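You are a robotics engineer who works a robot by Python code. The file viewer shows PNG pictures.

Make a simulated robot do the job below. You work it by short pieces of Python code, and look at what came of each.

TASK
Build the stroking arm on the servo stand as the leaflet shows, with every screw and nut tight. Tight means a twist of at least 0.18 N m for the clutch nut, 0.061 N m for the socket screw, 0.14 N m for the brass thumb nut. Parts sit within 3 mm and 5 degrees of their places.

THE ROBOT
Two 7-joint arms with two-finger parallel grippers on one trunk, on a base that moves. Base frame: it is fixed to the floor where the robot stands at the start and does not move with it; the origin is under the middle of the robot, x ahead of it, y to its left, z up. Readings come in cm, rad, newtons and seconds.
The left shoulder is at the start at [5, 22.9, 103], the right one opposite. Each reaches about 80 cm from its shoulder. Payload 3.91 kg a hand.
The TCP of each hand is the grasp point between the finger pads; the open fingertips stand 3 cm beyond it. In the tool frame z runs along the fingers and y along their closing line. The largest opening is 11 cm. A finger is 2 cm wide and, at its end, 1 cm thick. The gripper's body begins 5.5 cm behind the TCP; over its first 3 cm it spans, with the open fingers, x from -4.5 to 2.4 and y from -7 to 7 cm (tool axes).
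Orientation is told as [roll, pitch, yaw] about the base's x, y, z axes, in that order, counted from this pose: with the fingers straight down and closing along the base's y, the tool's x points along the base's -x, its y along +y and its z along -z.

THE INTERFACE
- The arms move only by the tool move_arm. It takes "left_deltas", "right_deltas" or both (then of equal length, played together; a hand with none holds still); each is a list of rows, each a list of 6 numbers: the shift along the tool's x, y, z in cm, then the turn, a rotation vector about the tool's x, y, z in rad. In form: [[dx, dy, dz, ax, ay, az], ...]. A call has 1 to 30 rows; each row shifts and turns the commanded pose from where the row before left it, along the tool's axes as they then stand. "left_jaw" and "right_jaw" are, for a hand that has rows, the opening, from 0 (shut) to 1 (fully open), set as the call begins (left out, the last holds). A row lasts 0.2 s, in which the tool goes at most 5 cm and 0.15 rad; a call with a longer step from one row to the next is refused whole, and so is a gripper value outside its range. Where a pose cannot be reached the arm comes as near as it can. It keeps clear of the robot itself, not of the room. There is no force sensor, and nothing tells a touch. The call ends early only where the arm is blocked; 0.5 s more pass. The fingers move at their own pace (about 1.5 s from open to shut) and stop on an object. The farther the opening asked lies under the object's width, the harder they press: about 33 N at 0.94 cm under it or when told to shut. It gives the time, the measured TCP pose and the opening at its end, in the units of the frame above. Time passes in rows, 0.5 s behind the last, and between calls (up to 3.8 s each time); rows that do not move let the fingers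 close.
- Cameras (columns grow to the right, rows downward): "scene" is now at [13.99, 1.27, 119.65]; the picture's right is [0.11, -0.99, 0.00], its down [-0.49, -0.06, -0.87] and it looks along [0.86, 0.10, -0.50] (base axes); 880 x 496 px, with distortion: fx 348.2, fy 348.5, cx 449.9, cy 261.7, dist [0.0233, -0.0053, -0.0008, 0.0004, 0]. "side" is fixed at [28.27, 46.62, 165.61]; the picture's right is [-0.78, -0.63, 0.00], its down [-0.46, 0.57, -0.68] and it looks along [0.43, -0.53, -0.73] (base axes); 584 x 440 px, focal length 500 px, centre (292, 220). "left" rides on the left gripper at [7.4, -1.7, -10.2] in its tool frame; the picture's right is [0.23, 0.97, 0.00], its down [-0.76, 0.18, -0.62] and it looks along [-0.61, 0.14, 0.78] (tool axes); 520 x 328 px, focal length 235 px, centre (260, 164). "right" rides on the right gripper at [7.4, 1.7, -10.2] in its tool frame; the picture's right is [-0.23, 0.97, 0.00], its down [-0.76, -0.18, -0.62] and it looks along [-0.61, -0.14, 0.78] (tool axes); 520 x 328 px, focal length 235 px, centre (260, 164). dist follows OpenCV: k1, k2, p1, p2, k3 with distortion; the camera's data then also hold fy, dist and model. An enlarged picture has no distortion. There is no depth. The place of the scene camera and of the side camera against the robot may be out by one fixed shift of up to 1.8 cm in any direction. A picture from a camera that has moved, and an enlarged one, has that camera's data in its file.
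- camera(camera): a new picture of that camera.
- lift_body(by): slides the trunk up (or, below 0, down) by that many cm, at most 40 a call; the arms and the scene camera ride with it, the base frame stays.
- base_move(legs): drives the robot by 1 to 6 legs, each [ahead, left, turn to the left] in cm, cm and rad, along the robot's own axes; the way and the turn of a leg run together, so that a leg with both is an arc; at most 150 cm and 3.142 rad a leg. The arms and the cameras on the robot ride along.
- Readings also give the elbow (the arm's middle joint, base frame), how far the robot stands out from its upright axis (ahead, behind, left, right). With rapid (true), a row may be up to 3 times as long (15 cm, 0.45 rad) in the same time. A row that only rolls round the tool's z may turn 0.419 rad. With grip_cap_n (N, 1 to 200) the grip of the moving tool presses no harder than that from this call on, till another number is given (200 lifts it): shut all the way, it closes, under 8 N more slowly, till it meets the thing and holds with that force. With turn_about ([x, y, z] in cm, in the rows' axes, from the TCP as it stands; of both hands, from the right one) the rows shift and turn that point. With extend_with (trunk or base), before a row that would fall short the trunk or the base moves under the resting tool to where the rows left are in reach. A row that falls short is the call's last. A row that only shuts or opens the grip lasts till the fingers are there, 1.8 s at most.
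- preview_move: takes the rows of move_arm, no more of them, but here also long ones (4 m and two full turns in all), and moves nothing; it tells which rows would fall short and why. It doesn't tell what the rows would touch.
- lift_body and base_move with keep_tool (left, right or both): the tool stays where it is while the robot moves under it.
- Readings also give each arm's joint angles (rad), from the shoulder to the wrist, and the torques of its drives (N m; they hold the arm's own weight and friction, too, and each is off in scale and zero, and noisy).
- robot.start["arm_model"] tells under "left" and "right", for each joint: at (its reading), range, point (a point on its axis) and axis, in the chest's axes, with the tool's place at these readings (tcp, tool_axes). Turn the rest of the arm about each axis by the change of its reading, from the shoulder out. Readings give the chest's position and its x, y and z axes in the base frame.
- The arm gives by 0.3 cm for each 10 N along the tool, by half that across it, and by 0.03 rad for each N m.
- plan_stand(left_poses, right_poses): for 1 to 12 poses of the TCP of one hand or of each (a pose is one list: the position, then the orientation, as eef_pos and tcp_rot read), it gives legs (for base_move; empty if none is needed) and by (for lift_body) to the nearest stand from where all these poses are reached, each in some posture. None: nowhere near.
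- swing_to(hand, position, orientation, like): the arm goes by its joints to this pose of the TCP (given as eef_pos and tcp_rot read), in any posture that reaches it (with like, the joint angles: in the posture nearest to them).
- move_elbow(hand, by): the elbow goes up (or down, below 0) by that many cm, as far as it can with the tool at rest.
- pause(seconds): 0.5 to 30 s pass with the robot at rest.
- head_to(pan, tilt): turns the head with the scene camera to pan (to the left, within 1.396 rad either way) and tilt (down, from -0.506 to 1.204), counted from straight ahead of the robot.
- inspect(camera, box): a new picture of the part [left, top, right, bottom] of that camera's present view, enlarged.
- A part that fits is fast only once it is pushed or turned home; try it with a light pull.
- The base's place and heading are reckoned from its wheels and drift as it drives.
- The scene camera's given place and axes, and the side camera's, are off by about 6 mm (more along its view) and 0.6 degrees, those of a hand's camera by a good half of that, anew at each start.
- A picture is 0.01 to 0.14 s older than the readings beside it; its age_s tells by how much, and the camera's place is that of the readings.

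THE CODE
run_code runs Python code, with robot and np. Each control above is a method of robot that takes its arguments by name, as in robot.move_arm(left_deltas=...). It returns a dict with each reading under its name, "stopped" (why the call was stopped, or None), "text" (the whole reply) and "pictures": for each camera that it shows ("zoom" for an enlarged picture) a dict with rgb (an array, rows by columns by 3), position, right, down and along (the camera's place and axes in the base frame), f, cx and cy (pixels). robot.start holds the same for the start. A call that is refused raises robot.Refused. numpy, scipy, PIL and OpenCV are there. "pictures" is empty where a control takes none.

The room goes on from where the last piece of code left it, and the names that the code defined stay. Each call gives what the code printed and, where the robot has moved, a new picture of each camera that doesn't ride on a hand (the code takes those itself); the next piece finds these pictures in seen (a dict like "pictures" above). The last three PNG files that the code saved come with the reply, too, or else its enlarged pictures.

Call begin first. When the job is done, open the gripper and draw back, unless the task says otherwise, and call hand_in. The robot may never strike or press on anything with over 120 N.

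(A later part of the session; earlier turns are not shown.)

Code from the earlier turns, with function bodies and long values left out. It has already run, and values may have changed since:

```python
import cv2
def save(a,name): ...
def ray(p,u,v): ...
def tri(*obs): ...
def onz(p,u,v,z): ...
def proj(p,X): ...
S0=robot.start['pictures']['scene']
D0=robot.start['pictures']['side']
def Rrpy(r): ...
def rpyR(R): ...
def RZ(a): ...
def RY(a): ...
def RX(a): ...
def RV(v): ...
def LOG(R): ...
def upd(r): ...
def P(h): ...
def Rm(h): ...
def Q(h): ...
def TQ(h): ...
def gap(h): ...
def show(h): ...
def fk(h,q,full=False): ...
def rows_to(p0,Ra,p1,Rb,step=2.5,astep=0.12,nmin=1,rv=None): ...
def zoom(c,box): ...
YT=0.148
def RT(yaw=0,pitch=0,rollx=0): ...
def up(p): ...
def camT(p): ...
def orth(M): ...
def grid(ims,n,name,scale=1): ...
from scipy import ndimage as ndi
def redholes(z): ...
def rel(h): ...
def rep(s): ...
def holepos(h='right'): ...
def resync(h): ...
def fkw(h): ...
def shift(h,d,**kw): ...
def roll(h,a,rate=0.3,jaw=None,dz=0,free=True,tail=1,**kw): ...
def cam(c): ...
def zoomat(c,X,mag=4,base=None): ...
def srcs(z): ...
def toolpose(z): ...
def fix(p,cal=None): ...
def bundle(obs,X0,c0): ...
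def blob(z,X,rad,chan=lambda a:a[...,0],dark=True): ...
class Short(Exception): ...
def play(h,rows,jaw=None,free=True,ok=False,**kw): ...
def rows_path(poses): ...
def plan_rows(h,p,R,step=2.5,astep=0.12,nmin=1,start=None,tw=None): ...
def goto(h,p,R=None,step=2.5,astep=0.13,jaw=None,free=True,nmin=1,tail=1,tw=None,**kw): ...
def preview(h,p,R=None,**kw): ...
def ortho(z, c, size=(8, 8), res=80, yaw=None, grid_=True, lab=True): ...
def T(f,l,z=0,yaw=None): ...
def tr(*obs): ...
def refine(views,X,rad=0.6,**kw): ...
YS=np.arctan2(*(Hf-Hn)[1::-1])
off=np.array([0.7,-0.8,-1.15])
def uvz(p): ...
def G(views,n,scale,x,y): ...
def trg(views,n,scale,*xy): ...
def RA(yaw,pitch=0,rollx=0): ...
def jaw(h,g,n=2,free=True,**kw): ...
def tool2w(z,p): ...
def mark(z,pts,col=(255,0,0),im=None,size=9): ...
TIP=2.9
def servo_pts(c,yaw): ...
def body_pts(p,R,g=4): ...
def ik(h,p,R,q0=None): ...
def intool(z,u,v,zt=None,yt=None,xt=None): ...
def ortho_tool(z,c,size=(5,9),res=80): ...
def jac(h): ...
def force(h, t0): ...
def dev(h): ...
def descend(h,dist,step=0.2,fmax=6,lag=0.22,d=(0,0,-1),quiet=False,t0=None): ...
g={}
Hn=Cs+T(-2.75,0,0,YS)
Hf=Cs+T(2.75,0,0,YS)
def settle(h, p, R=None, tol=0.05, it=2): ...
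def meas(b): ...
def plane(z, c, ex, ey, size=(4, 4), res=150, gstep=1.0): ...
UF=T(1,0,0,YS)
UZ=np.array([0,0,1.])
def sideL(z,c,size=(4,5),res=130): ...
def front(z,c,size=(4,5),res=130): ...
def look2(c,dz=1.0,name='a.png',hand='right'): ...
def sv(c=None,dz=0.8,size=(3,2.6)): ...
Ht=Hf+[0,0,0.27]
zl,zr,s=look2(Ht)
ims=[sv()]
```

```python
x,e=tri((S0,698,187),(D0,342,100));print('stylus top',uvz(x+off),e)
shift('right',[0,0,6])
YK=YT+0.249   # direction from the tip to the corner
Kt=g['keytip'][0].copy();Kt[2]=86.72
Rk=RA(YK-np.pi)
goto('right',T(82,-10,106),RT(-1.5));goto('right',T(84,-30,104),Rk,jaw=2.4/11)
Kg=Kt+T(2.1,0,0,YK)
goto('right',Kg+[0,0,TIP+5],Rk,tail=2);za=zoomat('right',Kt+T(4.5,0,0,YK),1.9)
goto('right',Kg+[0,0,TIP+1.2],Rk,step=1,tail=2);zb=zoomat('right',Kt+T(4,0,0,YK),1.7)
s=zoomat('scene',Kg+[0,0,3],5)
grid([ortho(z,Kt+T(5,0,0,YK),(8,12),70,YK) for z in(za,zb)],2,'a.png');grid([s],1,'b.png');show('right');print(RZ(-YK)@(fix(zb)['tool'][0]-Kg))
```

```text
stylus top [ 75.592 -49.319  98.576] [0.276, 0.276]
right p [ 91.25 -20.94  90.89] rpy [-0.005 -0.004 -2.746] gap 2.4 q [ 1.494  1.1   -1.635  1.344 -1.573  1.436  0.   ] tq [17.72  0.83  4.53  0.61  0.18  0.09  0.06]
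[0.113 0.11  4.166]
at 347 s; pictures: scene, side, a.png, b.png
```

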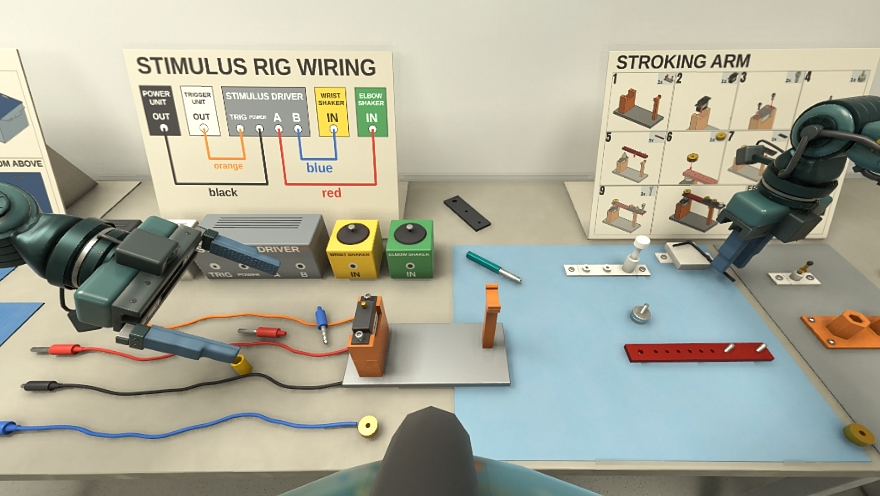

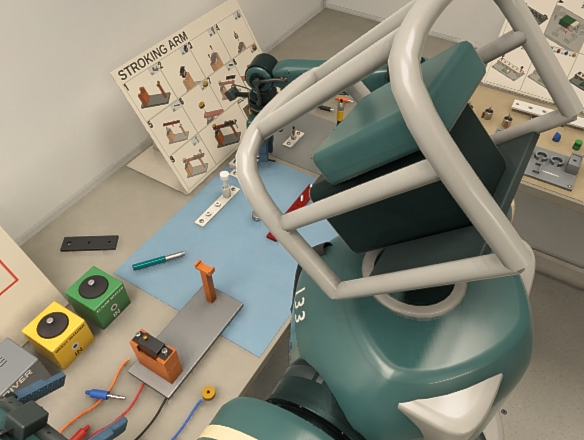

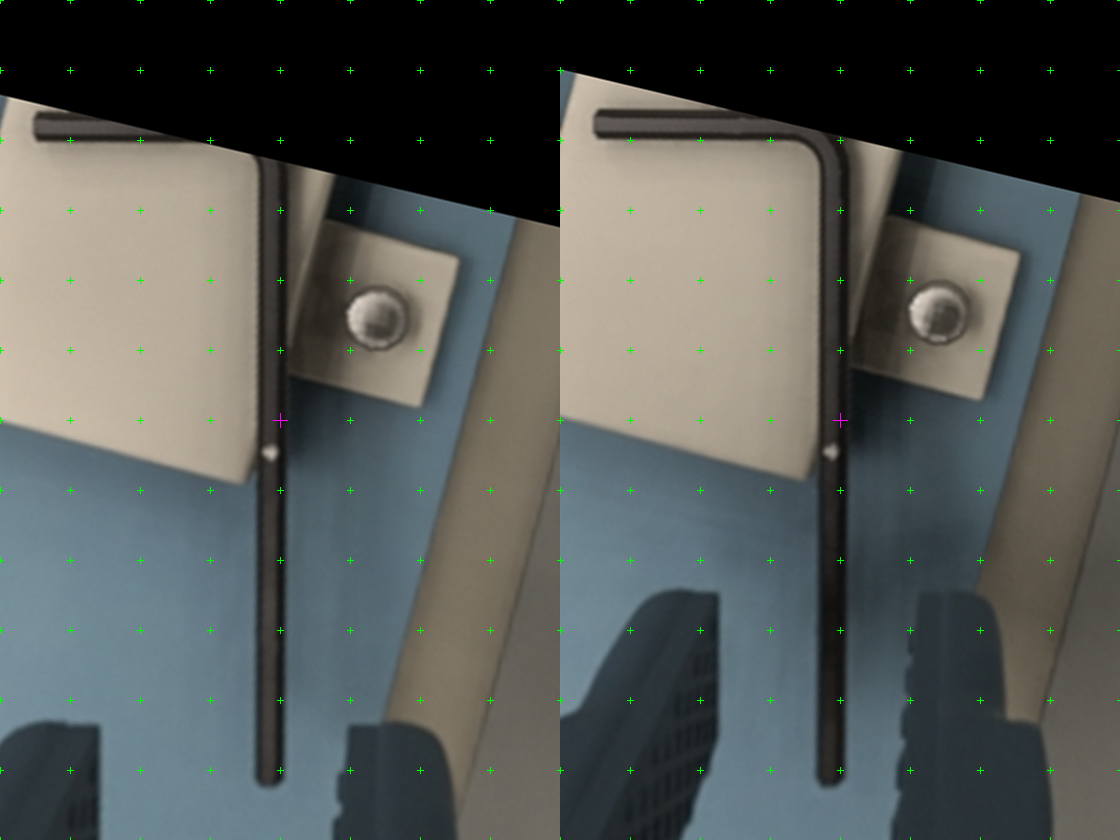

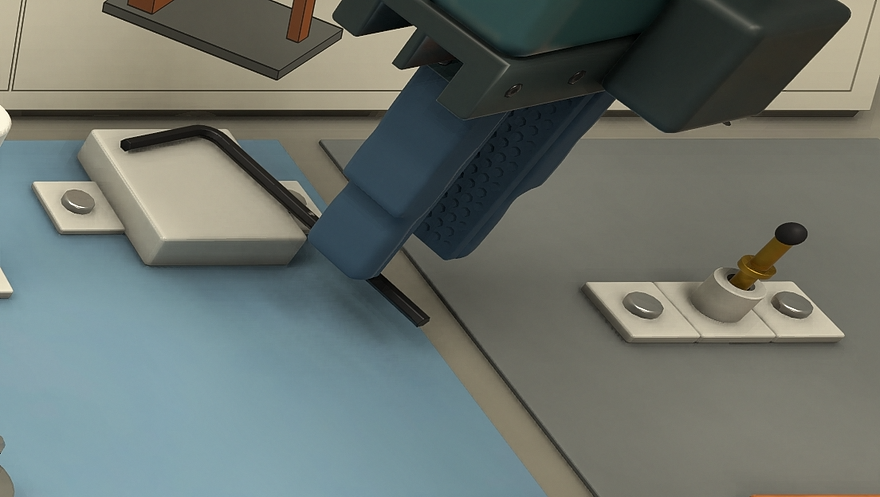

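```python
Kt=Kt+T(-0.2,0.13,0,YK);YK-=0.005;Rk=RA(YK-np.pi);Kg=Kt+T(2.0,0,0,YK)
KEYHOME=(Kt.copy(),YK)
goto('right',Kg+[0,0,TIP-0.55]-0.7*np.r_[dev('right')[:2],0],Rk,step=0.5,tail=2)
za=zoomat('right',Kt+T(4,0,0,YK),1.7);print(RZ(-YK)@(fix(za)['tool'][0]-Kg))
print(jaw('right',0,free=False))
zb=zoomat('right',Kt+T(4,0,0,YK),1.7)
shift('right',[0,0,1.0],step=0.25);shift('right',T(-3,2,9))
b=cam('right');zc=zoomat('right',tool2w(b,[3,0,2.35]),1.5,b);print(gap('right'))
s=zoomat('scene',P('right')+T(3,0,-2.3,YK),5)
grid([ortho(z,Kt+T(5,0,0,YK),(8,12),70,YK) for z in(za,zb)]+[ortho_tool(zc,[3,0,2.35],(8,12),70)],3,'a.png');grid([s],1,'b.png')
```

```text
[-0.041 -0.089  2.327]
0.32
0.32
at 352 s; pictures: scene, side, a.png, b.png
```

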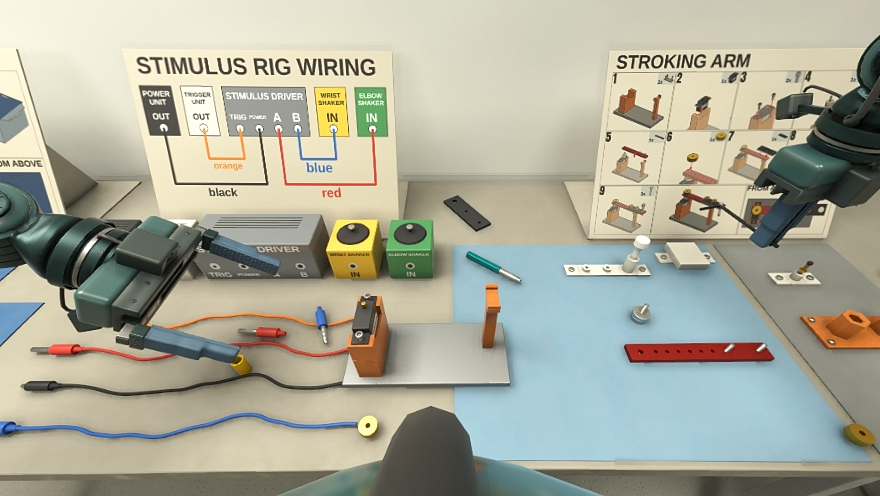

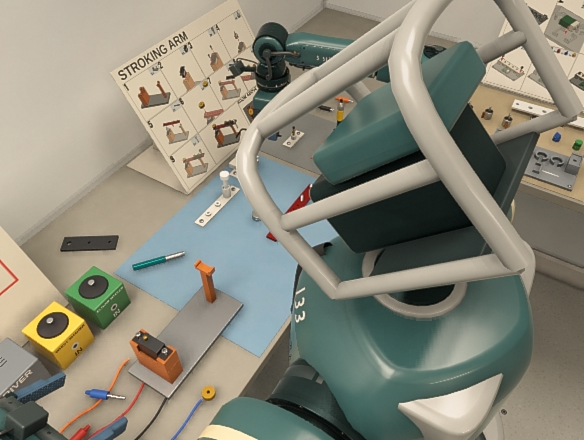

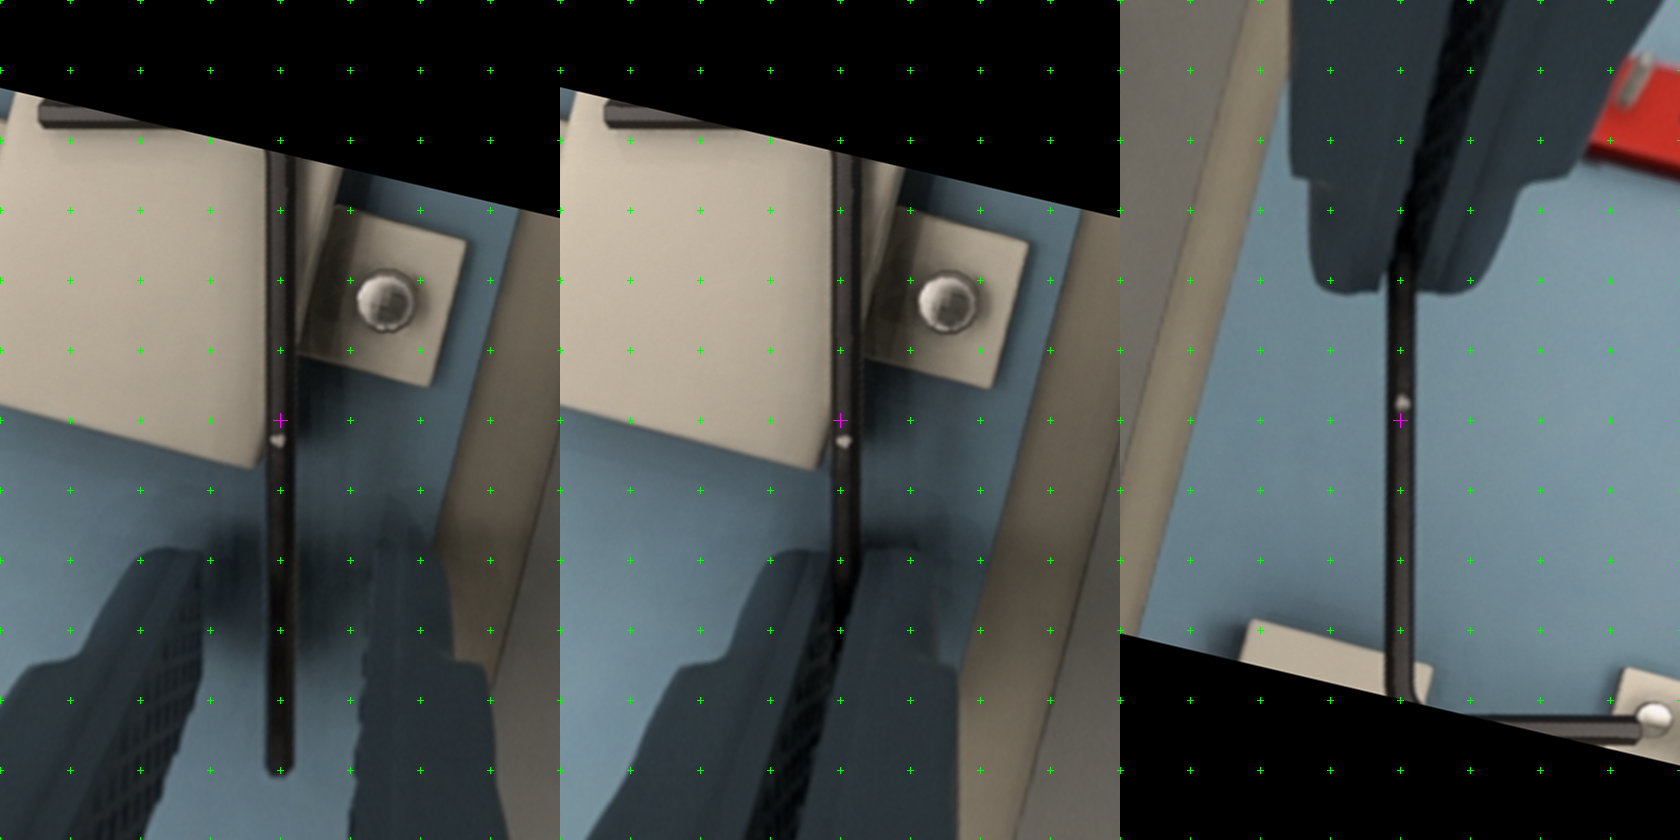

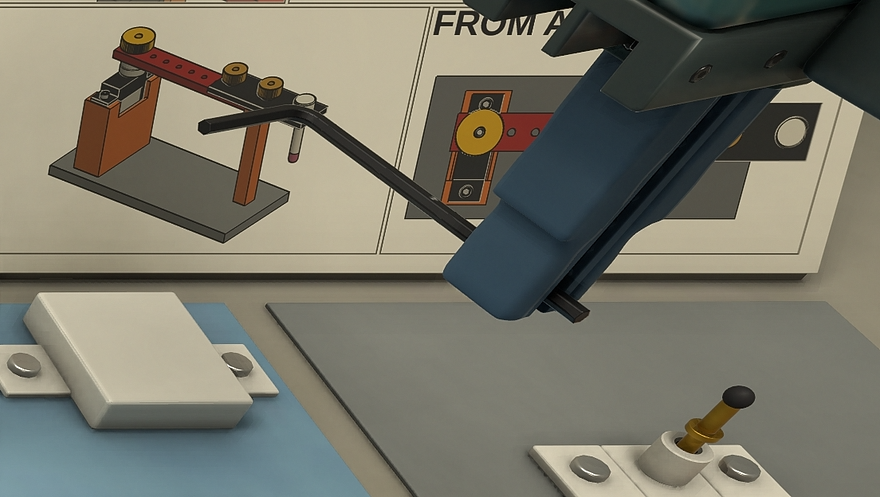

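```python
U=T(1,0);V=T(0,1);a=0.6
zL=-V*np.sin(a)-UZ*np.cos(a);zR=V*np.cos(a)-UZ*np.sin(a)
RR=np.column_stack([-zL,np.cross(zR,-zL),zR]);RL=np.column_stack([np.cross(zR,zL),zR,zL])
Kc=T(77,7,110)
PR=Kc+7.45*zL-2.33*zR;PL=Kc+1.5*zL
print(ik('right',PR,RR),ik('left',PL,RL,np.array([1.7,.6,-1.4,1.8,1.7,-1.5,1.2])),ik('left',PL-9*zL,RL,np.array([1.7,.6,-1.4,1.8,1.7,-1.5,1.2])))
goto('left',T(76,32,108),RT(0));show('left')
goto('right',T(80,-20,107),RT(-np.pi/2))
print(preview('right',PR,RR))
goto('right',PR,RR);show('right')
print(preview('left',PL-10*zL,RL))
```

```text
(array([ 1.245,  1.027, -1.164,  2.054, -1.073,  0.963, -0.722]), np.float64(0.00020645490313038966)) (array([ 1.593,  0.463, -1.303,  1.865,  1.765, -1.237,  1.414]), np.float64(4.162914879677122e-05)) (array([ 1.714,  0.573, -1.202,  1.837,  1.955, -1.377,  1.35 ]), np.float64(2.754119701885751e-05))
left p [ 70.51  42.71 108.06] rpy [-0.001 -0.001  0.153] gap 11.0 q [ 1.7    0.941 -1.328  2.016  1.794 -1.847  1.121] tq [ 9.98  0.04  6.   -0.99  0.   -0.02 -0.05]
every row is in reach
right p [ 76.15  12.22 105.04] rpy [ 0.     0.974 -1.426] gap 0.32 q [ 1.285  1.033 -1.229  2.056 -1.056  0.927 -0.742] tq [14.9   1.73  4.46  0.95  0.74 -0.51  0.05]
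every row is in reach
at 360 s; pictures: scene, side
```

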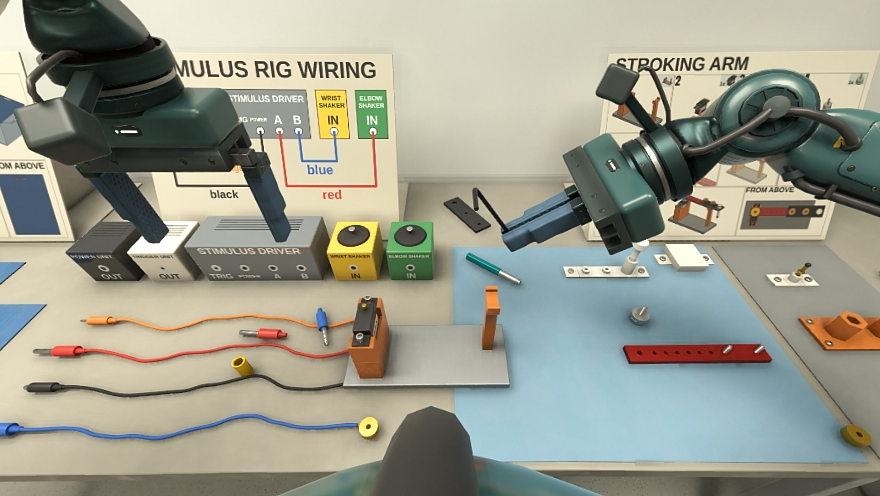

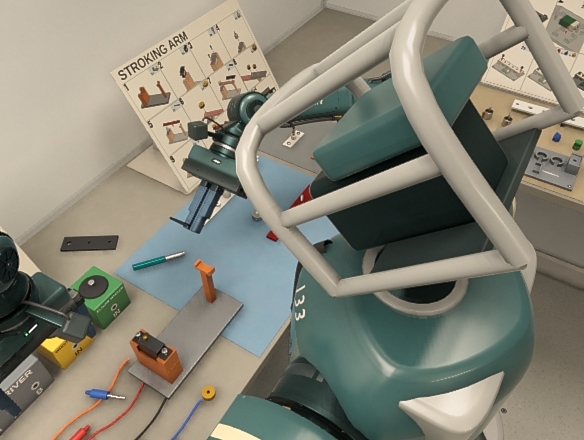

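```python
goto('left',PL-12*zL,RL,jaw=2.6/11)
goto('left',PL-5.5*zL,RL,step=1.5,tail=2)
def handviews():
    zr=zoomat('right',Kc+1.5*zL,1.5);zl=zoomat('left',Kc+3*zL,2.5)
    t,R=fix(zl)['tool'];t2,R2=fix(zr)['tool']
    c=t2+R2@np.array([5,0,2.33])
    i1=plane(zr,c,U,-zL,(8,12),70)
    i2=plane(zl,c,zR,-zL,(8,12),70)
    for im,z in((i1,zr),(i2,zl)):
        ex=U if z is zr else zR
        for k in np.arange(-3,9.1,1):
            X=t+R[:,2]*k-c;cv2.circle(im,(int(280+70*X@ex),int(420+70*X@zL)),3,(255,0,0),-1)
    s=zoomat('scene',Kc+2*zL,3.5)
    grid([i1,i2],2,'a.png');grid([s],1,'b.png')
    print('left in right',R2.T@(t-t2),R2.T@R[:,2])
    return zr,zl
zr,zl=handviews()
```

```text
left in right [11.538 -0.016  2.221] [-1.    -0.002  0.001]
at 364 s; pictures: scene, side, a.png, b.png
```

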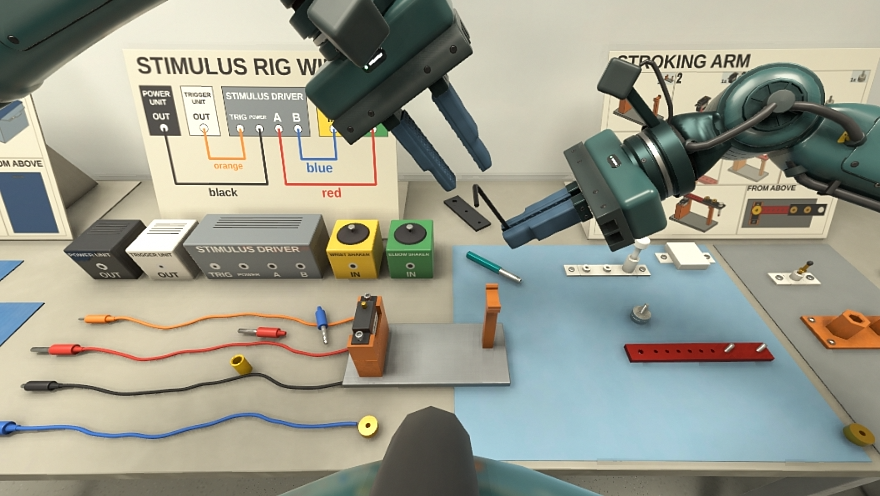

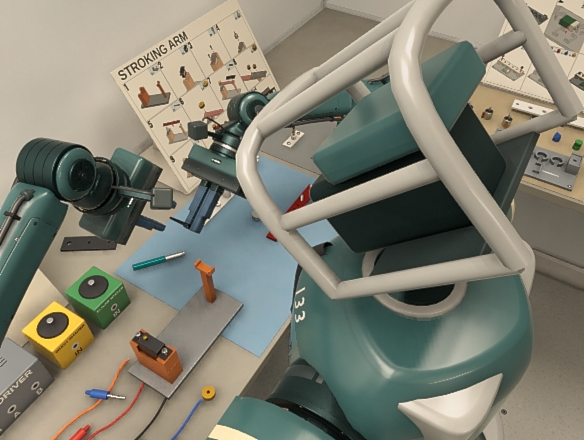

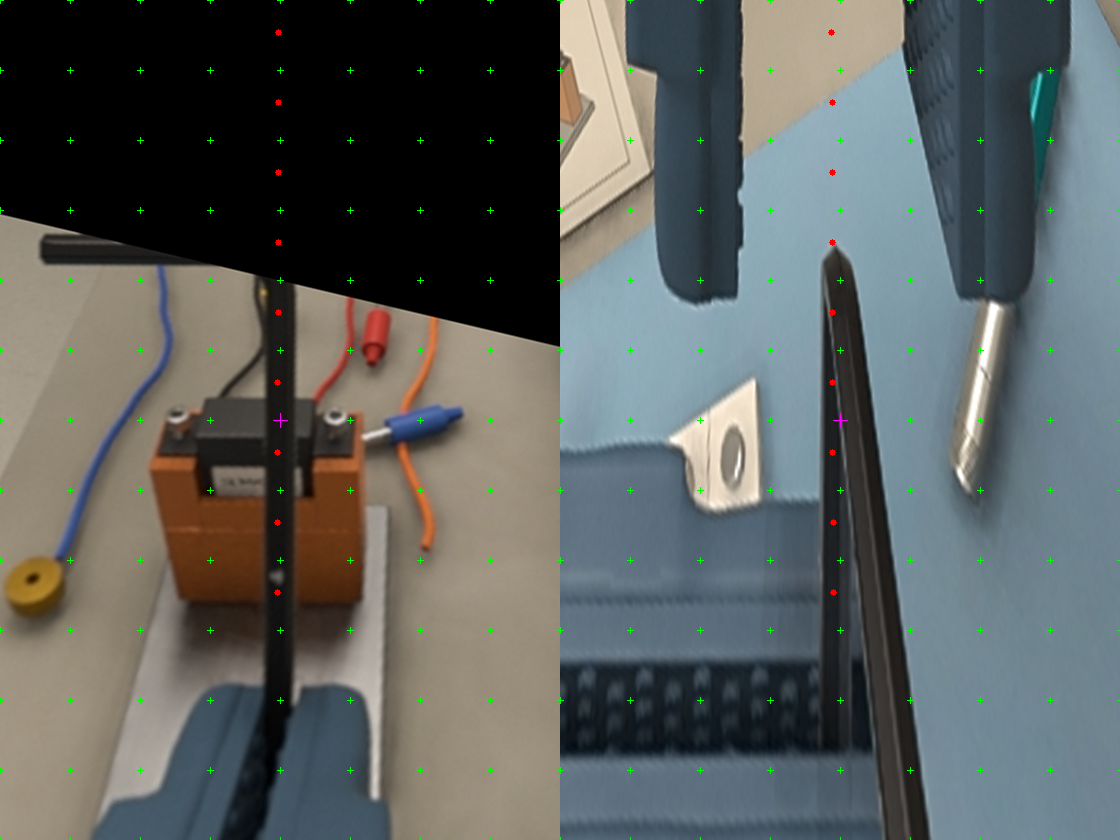

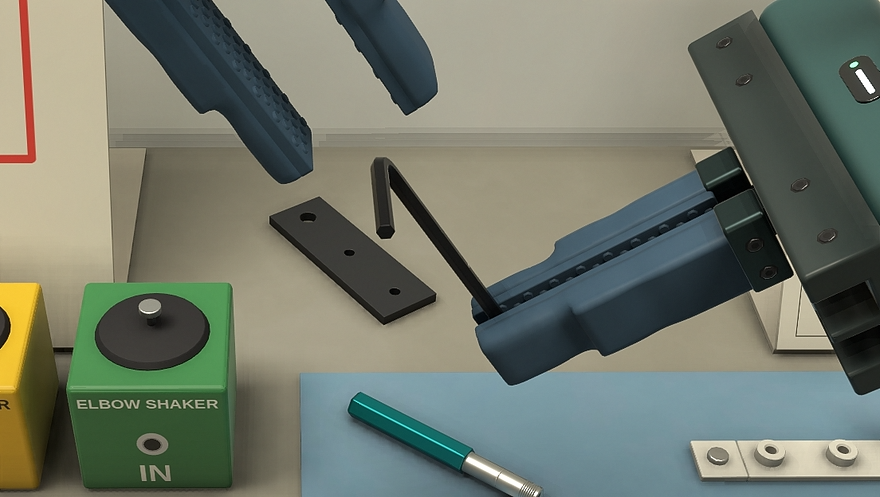

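```python
goto('left',PL+0.05*zR,RL,step=0.8,tail=2)
zr,zl=handviews()
t,R=fix(zl)['tool'];t2,R2=fix(zr)['tool']
```

```text
left in right [ 6.034 -0.02   2.253] [-1.    -0.003 -0.   ]
at 366 s; pictures: scene, side, a.png, b.png
```

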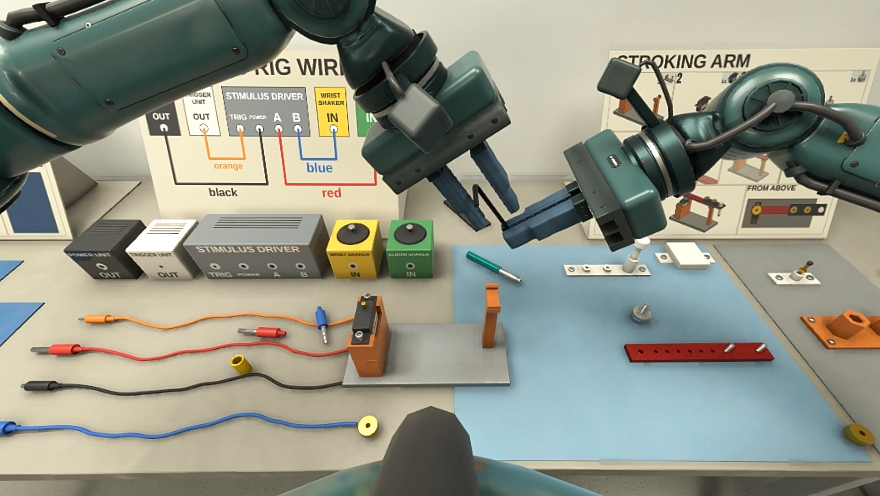

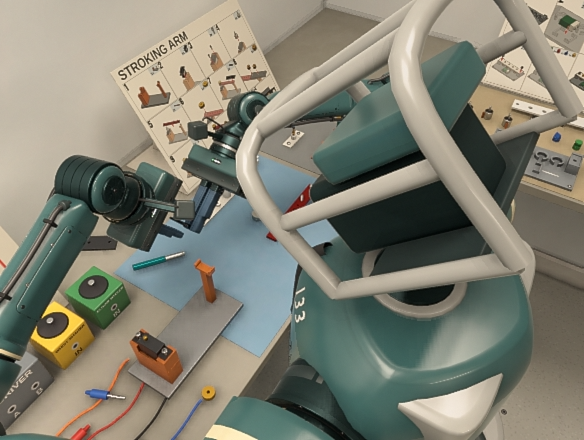

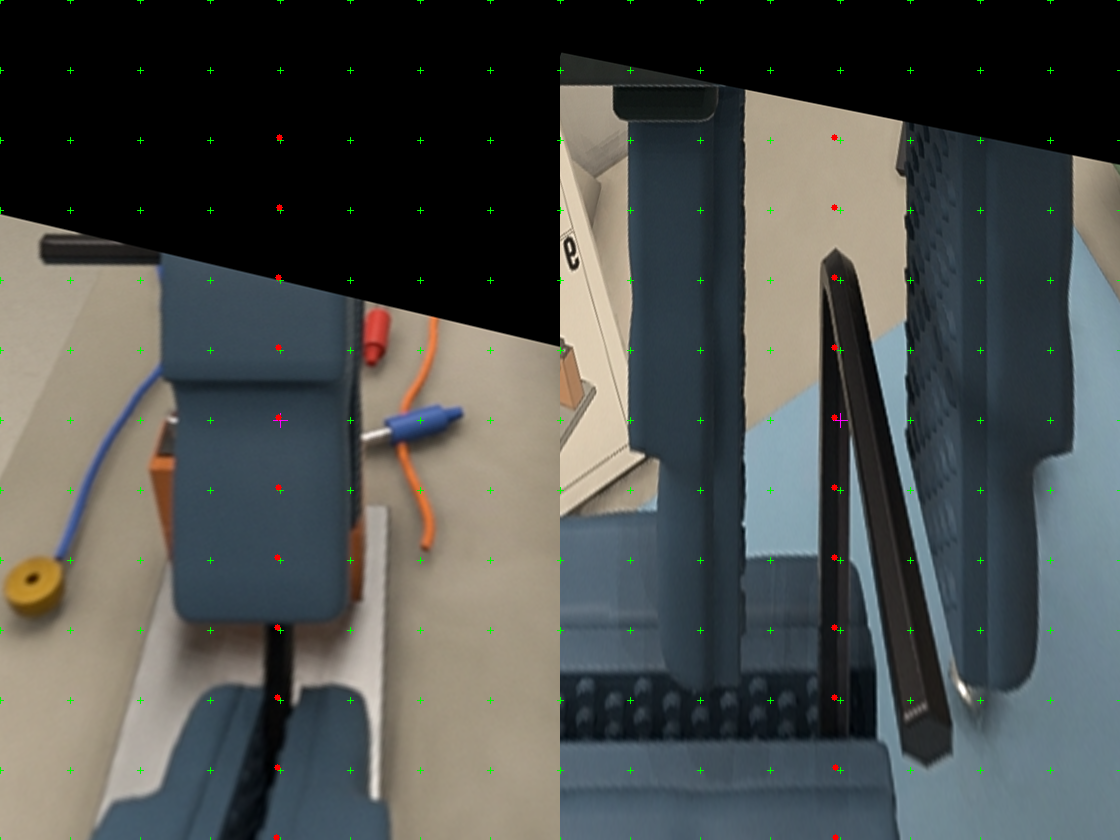

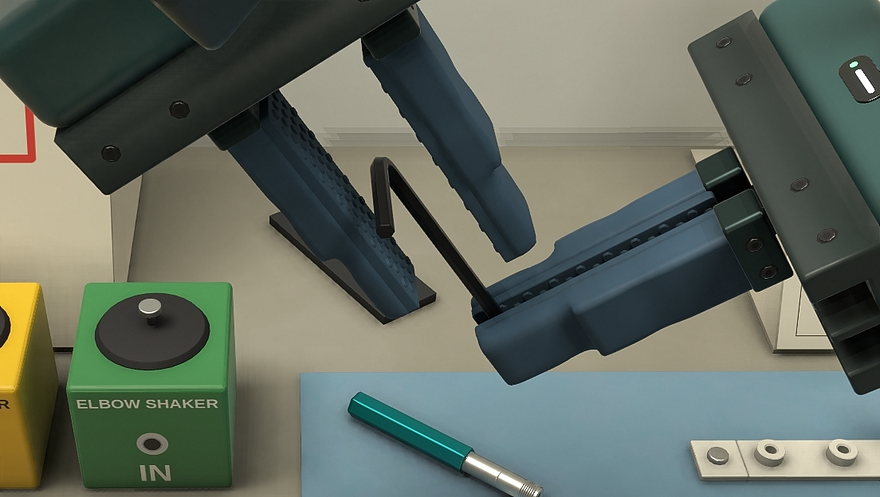

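```python
print(jaw('left',0,free=False),jaw('left',0,free=False))
print(jaw('right',4,free=False))
shift('right',-4*zR,step=1,jaw=1)
print(gap('left'))
zr,zl=handviews()
```

```text
0.35 0.35
4.04
0.35
left in right [ 6.034 -0.017  6.231] [-1.     0.005 -0.   ]
at 370 s; pictures: scene, side, a.png, b.png
```

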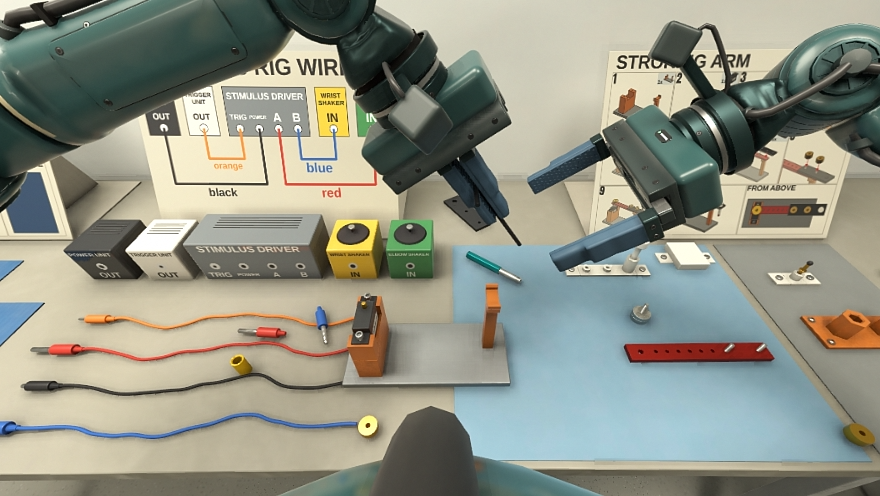

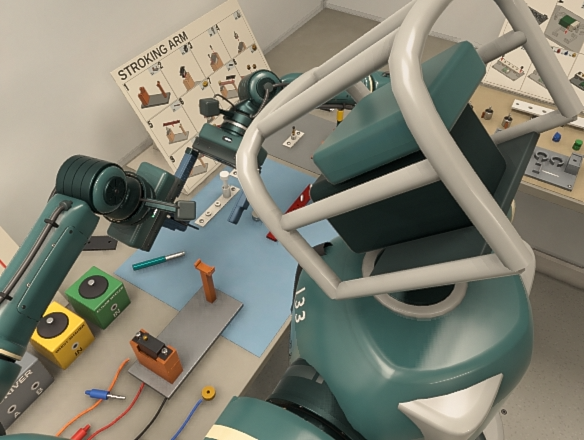

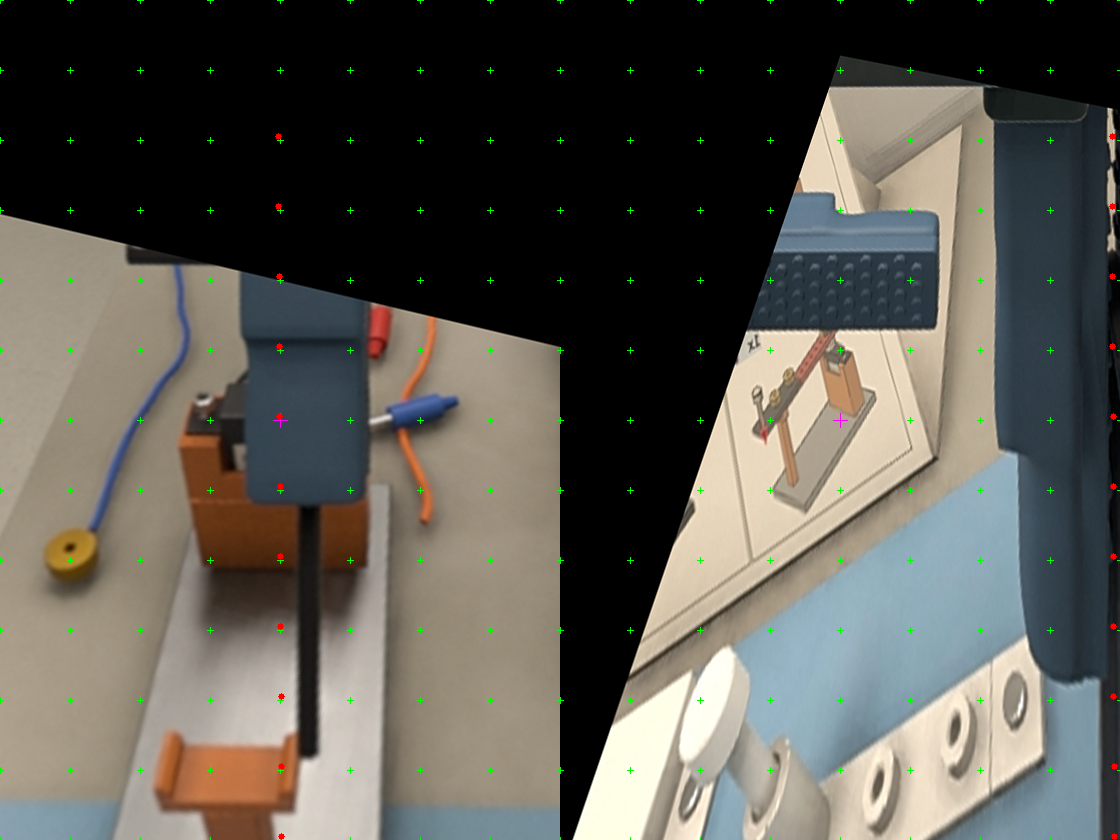

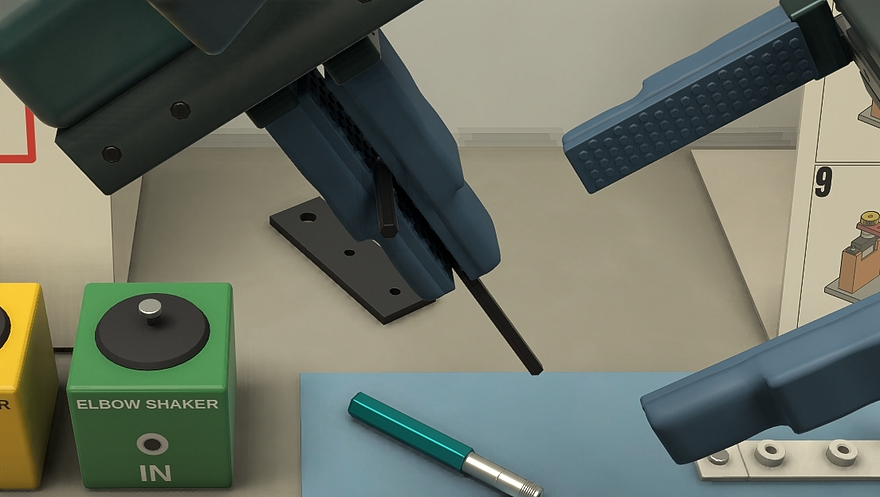

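```python
shift('right',-8*zR+T(0,0,0))
KT=8.05
Sn_=Hn+[0,0,1.25];Sf_=Hf+[0,0,1.25]   # screw head tops
goto('left',T(76,22,113),RA(YS))
RRo=RA(YS+np.pi/2,-1.0);PRo=T(70,-2,98)
print(ik('right',PRo,RRo,np.array([1.2,1,-1.2,2,-1,1,2.4])))
goto('right',T(72,-8,108),RT(-np.pi/2,0.3));goto('right',T(72,-8,108),RT(np.pi/2,0),tw=np.pi);show('right')
goto('right',PRo+T(0,-3,6),RRo);goto('right',PRo,RRo);show('right')
goto('left',Sn_+[0,0,KT+2.0],RA(YS),tail=2);show('left')
def look3(c,dz=0.3,name='a.png',size=3,res=200):
    zs=zoomat('right',c+[0,0,dz],6);zo=zoomat('left',c+[0,0,0.2],6);s=zoomat('scene',c+[0,0,dz],12)
    grid([plane(zs,c+[0,0,dz],UF,UZ,(size,size),res,0.5),ortho(zo,c,(size,size),res,YS),front(s,c+[0,0,dz],(size,size),res)],3,name)
    print('tool',RZ(-YS)@(fix(zo)['tool'][0]-c-[0,0,KT]))
    return zs,zo,s
zs,zo,s=look3(Sn_,1.0)
```

```text
(array([ 1.038,  1.277, -1.247,  2.286, -1.08 ,  0.748,  2.233]), np.float64(8.888397781171399e-05))
right p [ 72.46   2.76 107.85] rpy [-0.003  0.003  1.718] gap 10.99 q [ 1.965  0.894 -1.576  2.143 -1.199  1.691  2.843] tq [13.5  -1.09  4.34 -2.14 -0.05  0.05 -0.02]
right p [69.59  8.38 98.04] rpy [-0.008 -1.002  1.717] gap 10.99 q [ 1.372  1.286 -1.613  2.285 -0.983  0.665  2.152] tq [11.79  1.49  3.55  2.51  0.51 -0.46  0.07]
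left p [ 67.34  29.77 104.82] rpy [-0.005 -0.001  0.134] gap 0.35 q [ 1.789  0.62  -1.494  2.133  1.831 -1.642  1.515] tq [10.31  0.08  5.8  -1.12 -0.03  0.    0.03]
tool [-0.002  0.067  1.995]
at 384 s; pictures: scene, side, a.png
```

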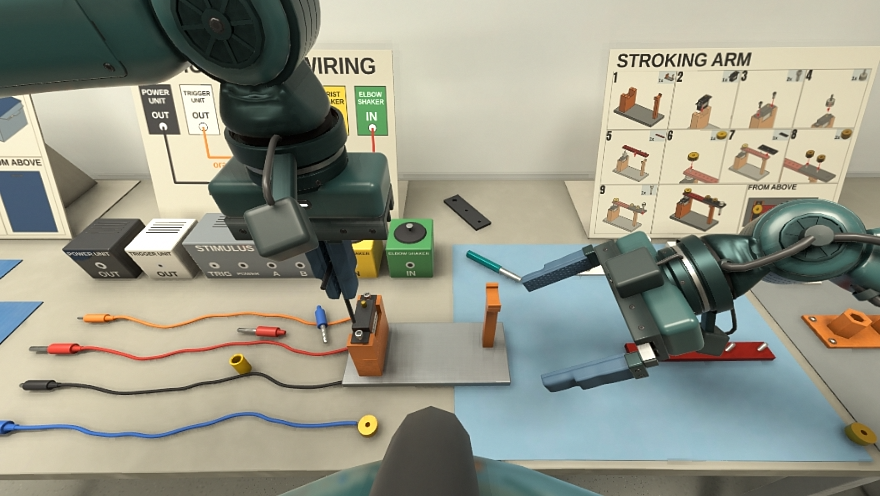

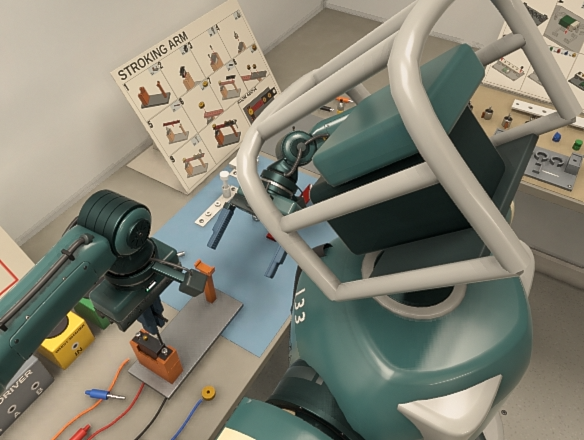

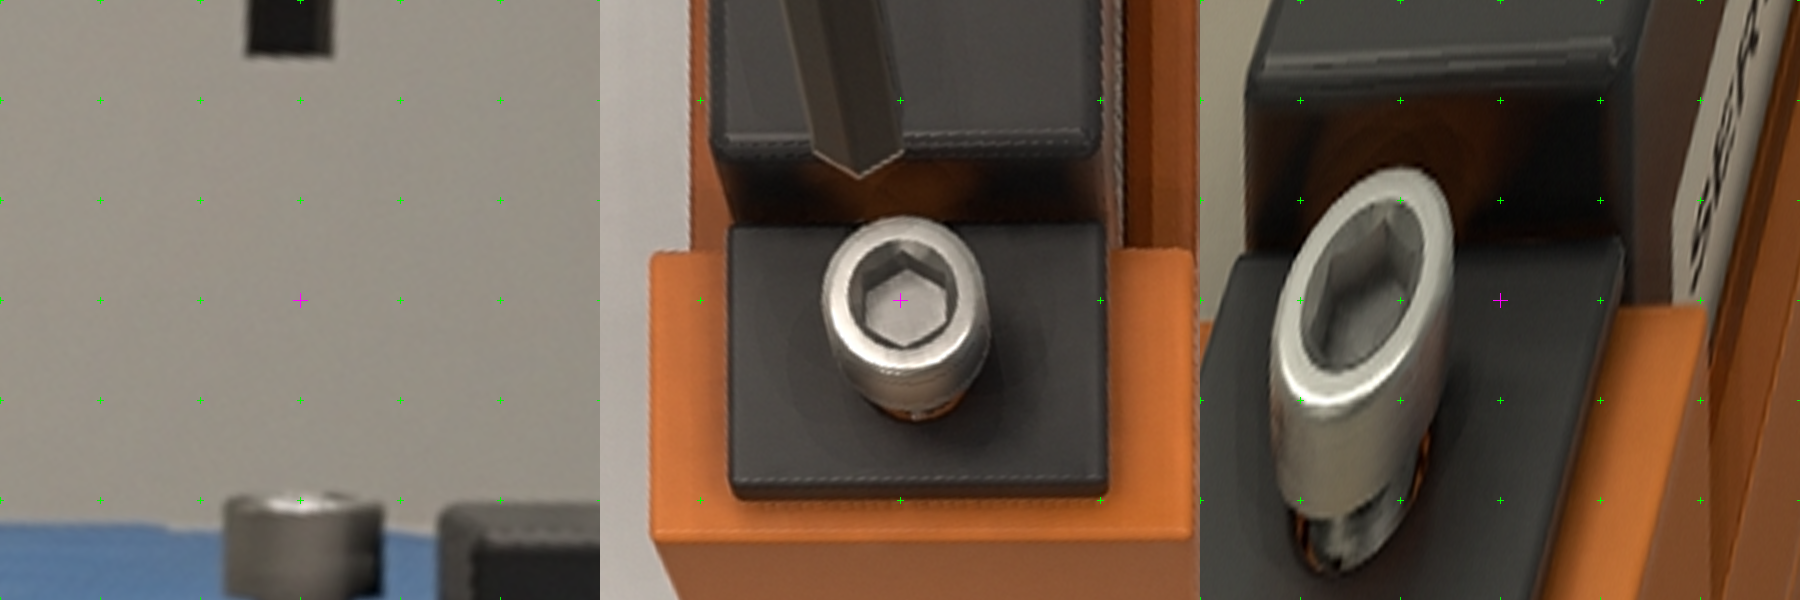

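```python
KT=7.85
zf=fix(zo);t,R=zf['tool']
def o2w(c,px,py,size,res,yaw): return np.array(c)+T((size*res/2-py)/res,(size*res/2-px)/res,0,yaw)
w=[o2w(Sn_,x-600,y,3,200,YS) for x,y in[(859,177),(813,151),(904,151)]]
tp=[intool(zo,*proj(zf,x),zt=KT) for x in w];print(tp)
KTIP=np.array([(tp[0][0]-0.23+tp[1][0]-0.115+tp[2][0]-0.115)/3,np.mean([p[1] for p in tp]),KT]);print(KTIP)
def ringfit(z,c,radii=((0.415,-1,True),(0.265,1,False)),rng=0.3,res=150,draw=False):
    # radii: (r, sign of brightness step outward, far half only)
    im=ortho(z,c,(2*(rng+max(r[0] for r in radii))+0.2,)*2,res,0,grid_=False);g=ndi.gaussian_filter(np.log(im.astype(float).mean(2)+20),1.5)
    gy,gx=np.gradient(g);N=im.shape[0];d=np.array(c)-fix(z)['position'];far=np.arctan2(-d[0],-d[1])
    off=np.arange(-int(rng*res),int(rng*res)+1);OX,OY=np.meshgrid(off,off);S=0
    for r,sg,half in radii:
        for a in np.linspace(0,2*np.pi,72,endpoint=False):
            if half and np.cos(a-far)<-0.15: continue
            x=N/2-.5+OX+r*res*np.cos(a);y=N/2-.5+OY+r*res*np.sin(a)
            v=ndi.map_coordinates(gx,[y,x],order=1)*np.cos(a)+ndi.map_coordinates(gy,[y,x],order=1)*np.sin(a)
            S=S+(np.clip(sg*v,-0.02,0.06) if sg else np.clip(abs(v),0,0.06))
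    j,i=np.unravel_index(np.argmax(S),S.shape);X=np.array(c)+np.array([-off[j]/res,-off[i]/res,0])
    for r,_,_ in radii: cv2.circle(im,(int(N/2+off[i]),int(N/2+off[j])),int(r*res),(255,0,0),1)
    return X,S.max(),im
X,sc_,im0=ringfit(zo,Sn_);print(RZ(-YS)@(X-Sn_),sc_)
Y0=YS+np.pi/3
goto('left',Sn_+[0,0,KT+1.0],RA(Y0));goto('left',Sn_+[0,0,KT+0.35],RA(Y0),step=0.3,tail=2)
zs,zo,s=look3(Sn_)
X,sc_,im=ringfit(zo,Sn_);print(RZ(-YS)@(X-Sn_),sc_,'tip-head',RZ(-YS)@(tool2w(zo,KTIP)-X),Q('left'))
grid([im0,im],2,'b.png',2)
```

```text
[array([0.27, 0.  , 7.85]), array([0.154, 0.206, 7.85 ]), array([ 0.154, -0.2  ,  7.85 ])]
[0.039 0.002 7.85 ]
[ 0.024 -0.023  0.   ] 6.584798179533351
tool [-0.039 -0.044  0.433]
[-0.04   0.005  0.   ] 3.9968346173633056 tip-head [-0.011 -0.083  0.433] [ 1.836  0.616 -1.599  2.145  1.819 -1.559  2.559]
at 388 s; pictures: scene, side, a.png, b.png
```

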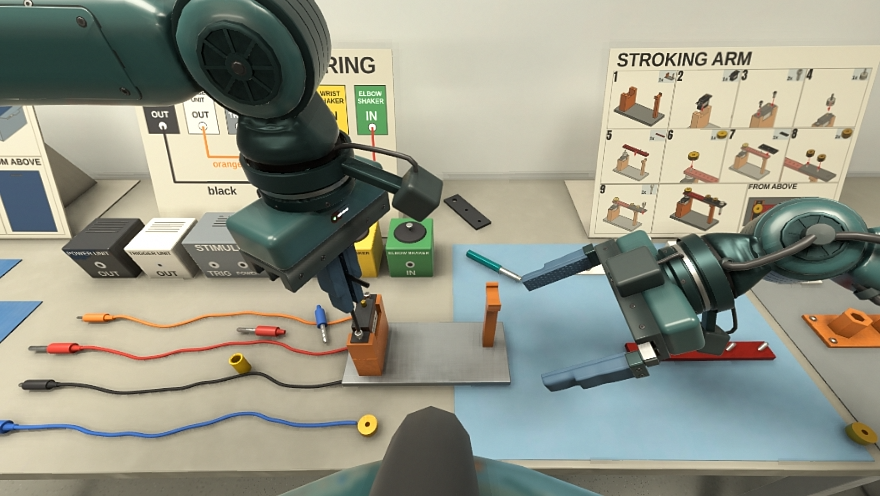

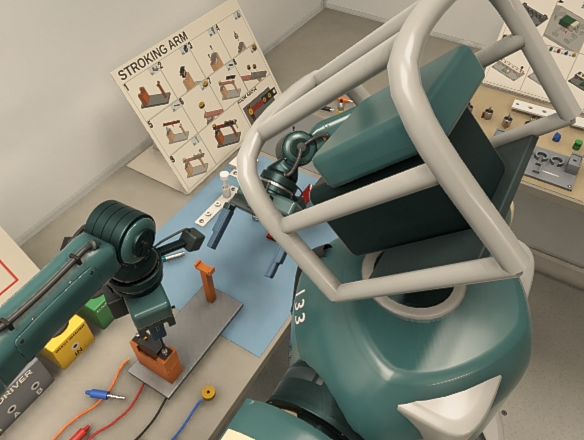

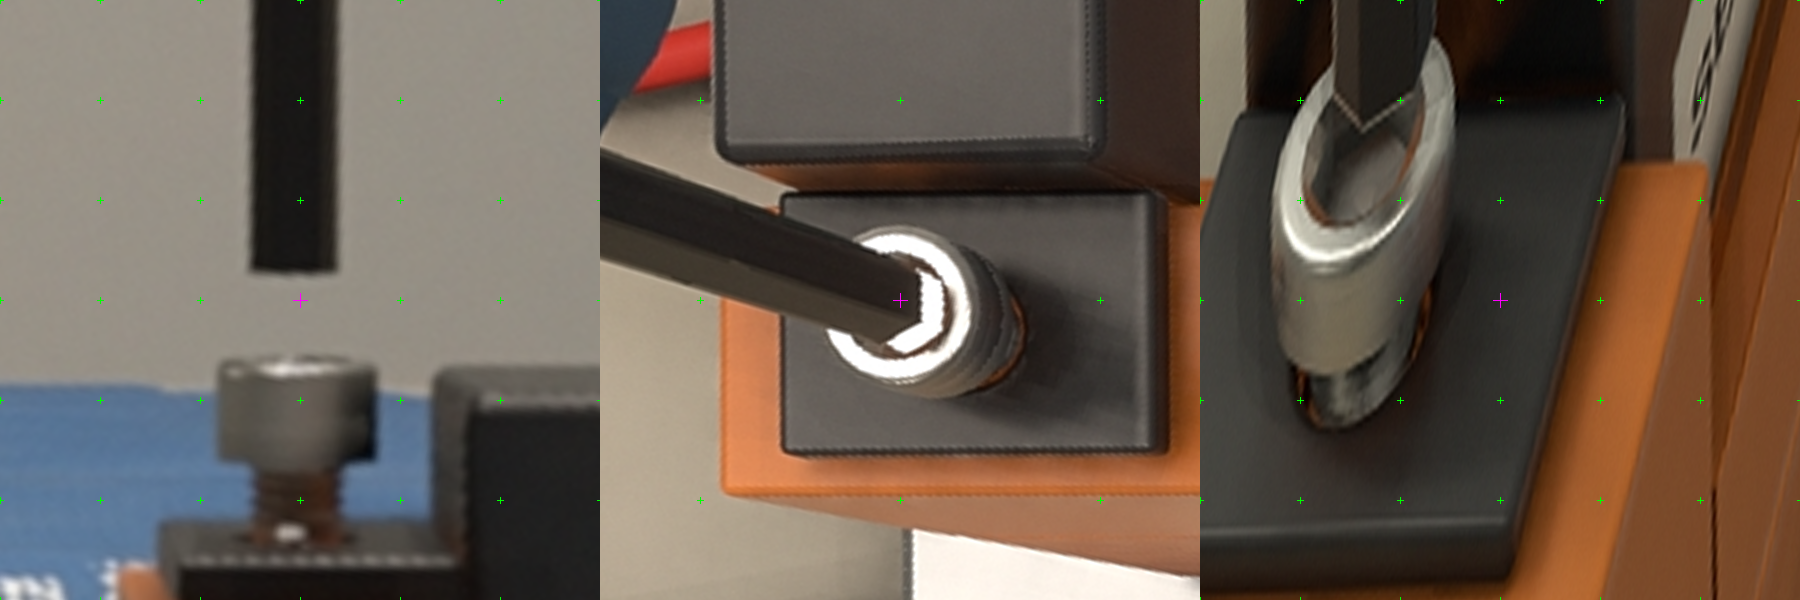

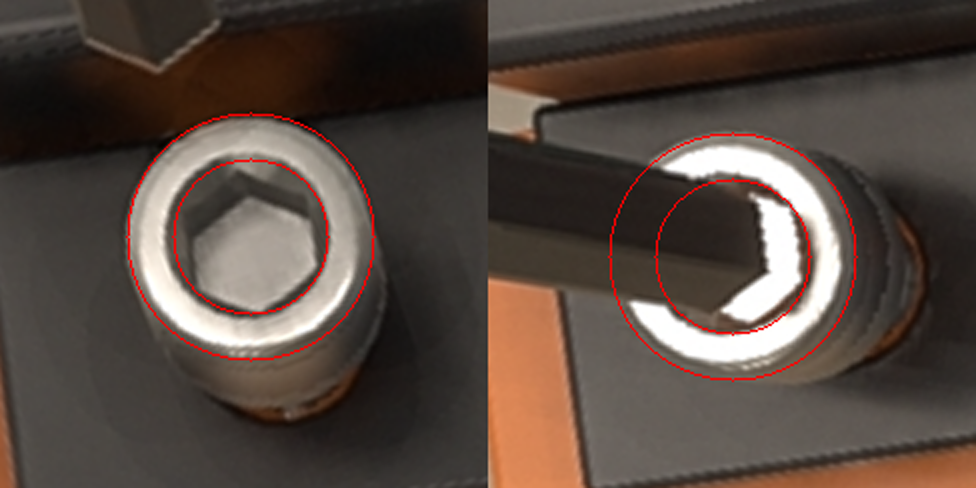

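```python
def align_key(c,tol=0.045,it=4,gain=0.8):
    for i in range(it):
        zo=zoomat('left',c+[0,0,0.2],6);X,sc_,im=ringfit(zo,c);e=tool2w(zo,KTIP)-X
        print('  tip-head',np.round(RZ(-YS)@e,3),'score %.1f'%sc_)
        if np.linalg.norm(e[:2])<tol: return True,e
        shift('left',[-gain*e[0],-gain*e[1],0],free=False,tail=2)
    return False,e
def sr(c,dz=0.0,size=(2.4,2.4)): return plane(zoomat('right',c+[0,0,dz],6),c+[0,0,dz],UF,UZ,size,150,0.5)
shift('left',[0,0,-0.2],free=False)
print(align_key(Sn_))
ims=[sr(Sn_)]
print(descend('left',0.9,0.1,fmax=3.5,lag=0.25))
zs,zo,s=look3(Sn_,name='b.png')
```

```text
tip-head [-0.027  0.012  0.257] score 4.0
(True, array([-0.028,  0.008,  0.257]))
0 cmd z 102.68 dev [ 0.12  0.04 -0.03] F [-0. -0. -0.]
1 cmd z 102.58 dev [ 0.12  0.03 -0.07] F [ 0.6 -0.3 -0.6]
2 cmd z 102.48 dev [0.11 0.03 0.01] F [-0.5  0.2  2.6]
3 cmd z 102.38 dev [ 0.1   0.02 -0.  ] F [-0.2 -0.7 -0.7]
4 cmd z 102.28 dev [ 0.11  0.02 -0.02] F [ 0.1 -0.6 -0.8]
5 cmd z 102.18 dev [0.11 0.01 0.04] F [ 0.1 -0.3  1.3]
6 cmd z 102.08 dev [0.07 0.01 0.13] F [ 0.4 -0.2  1.9]
7 cmd z 101.98 dev [0.06 0.   0.21] F [0.1 0.3 6.4]
False
tool [-0.007  0.032 -0.391]
at 392 s; pictures: scene, side, b.png
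```

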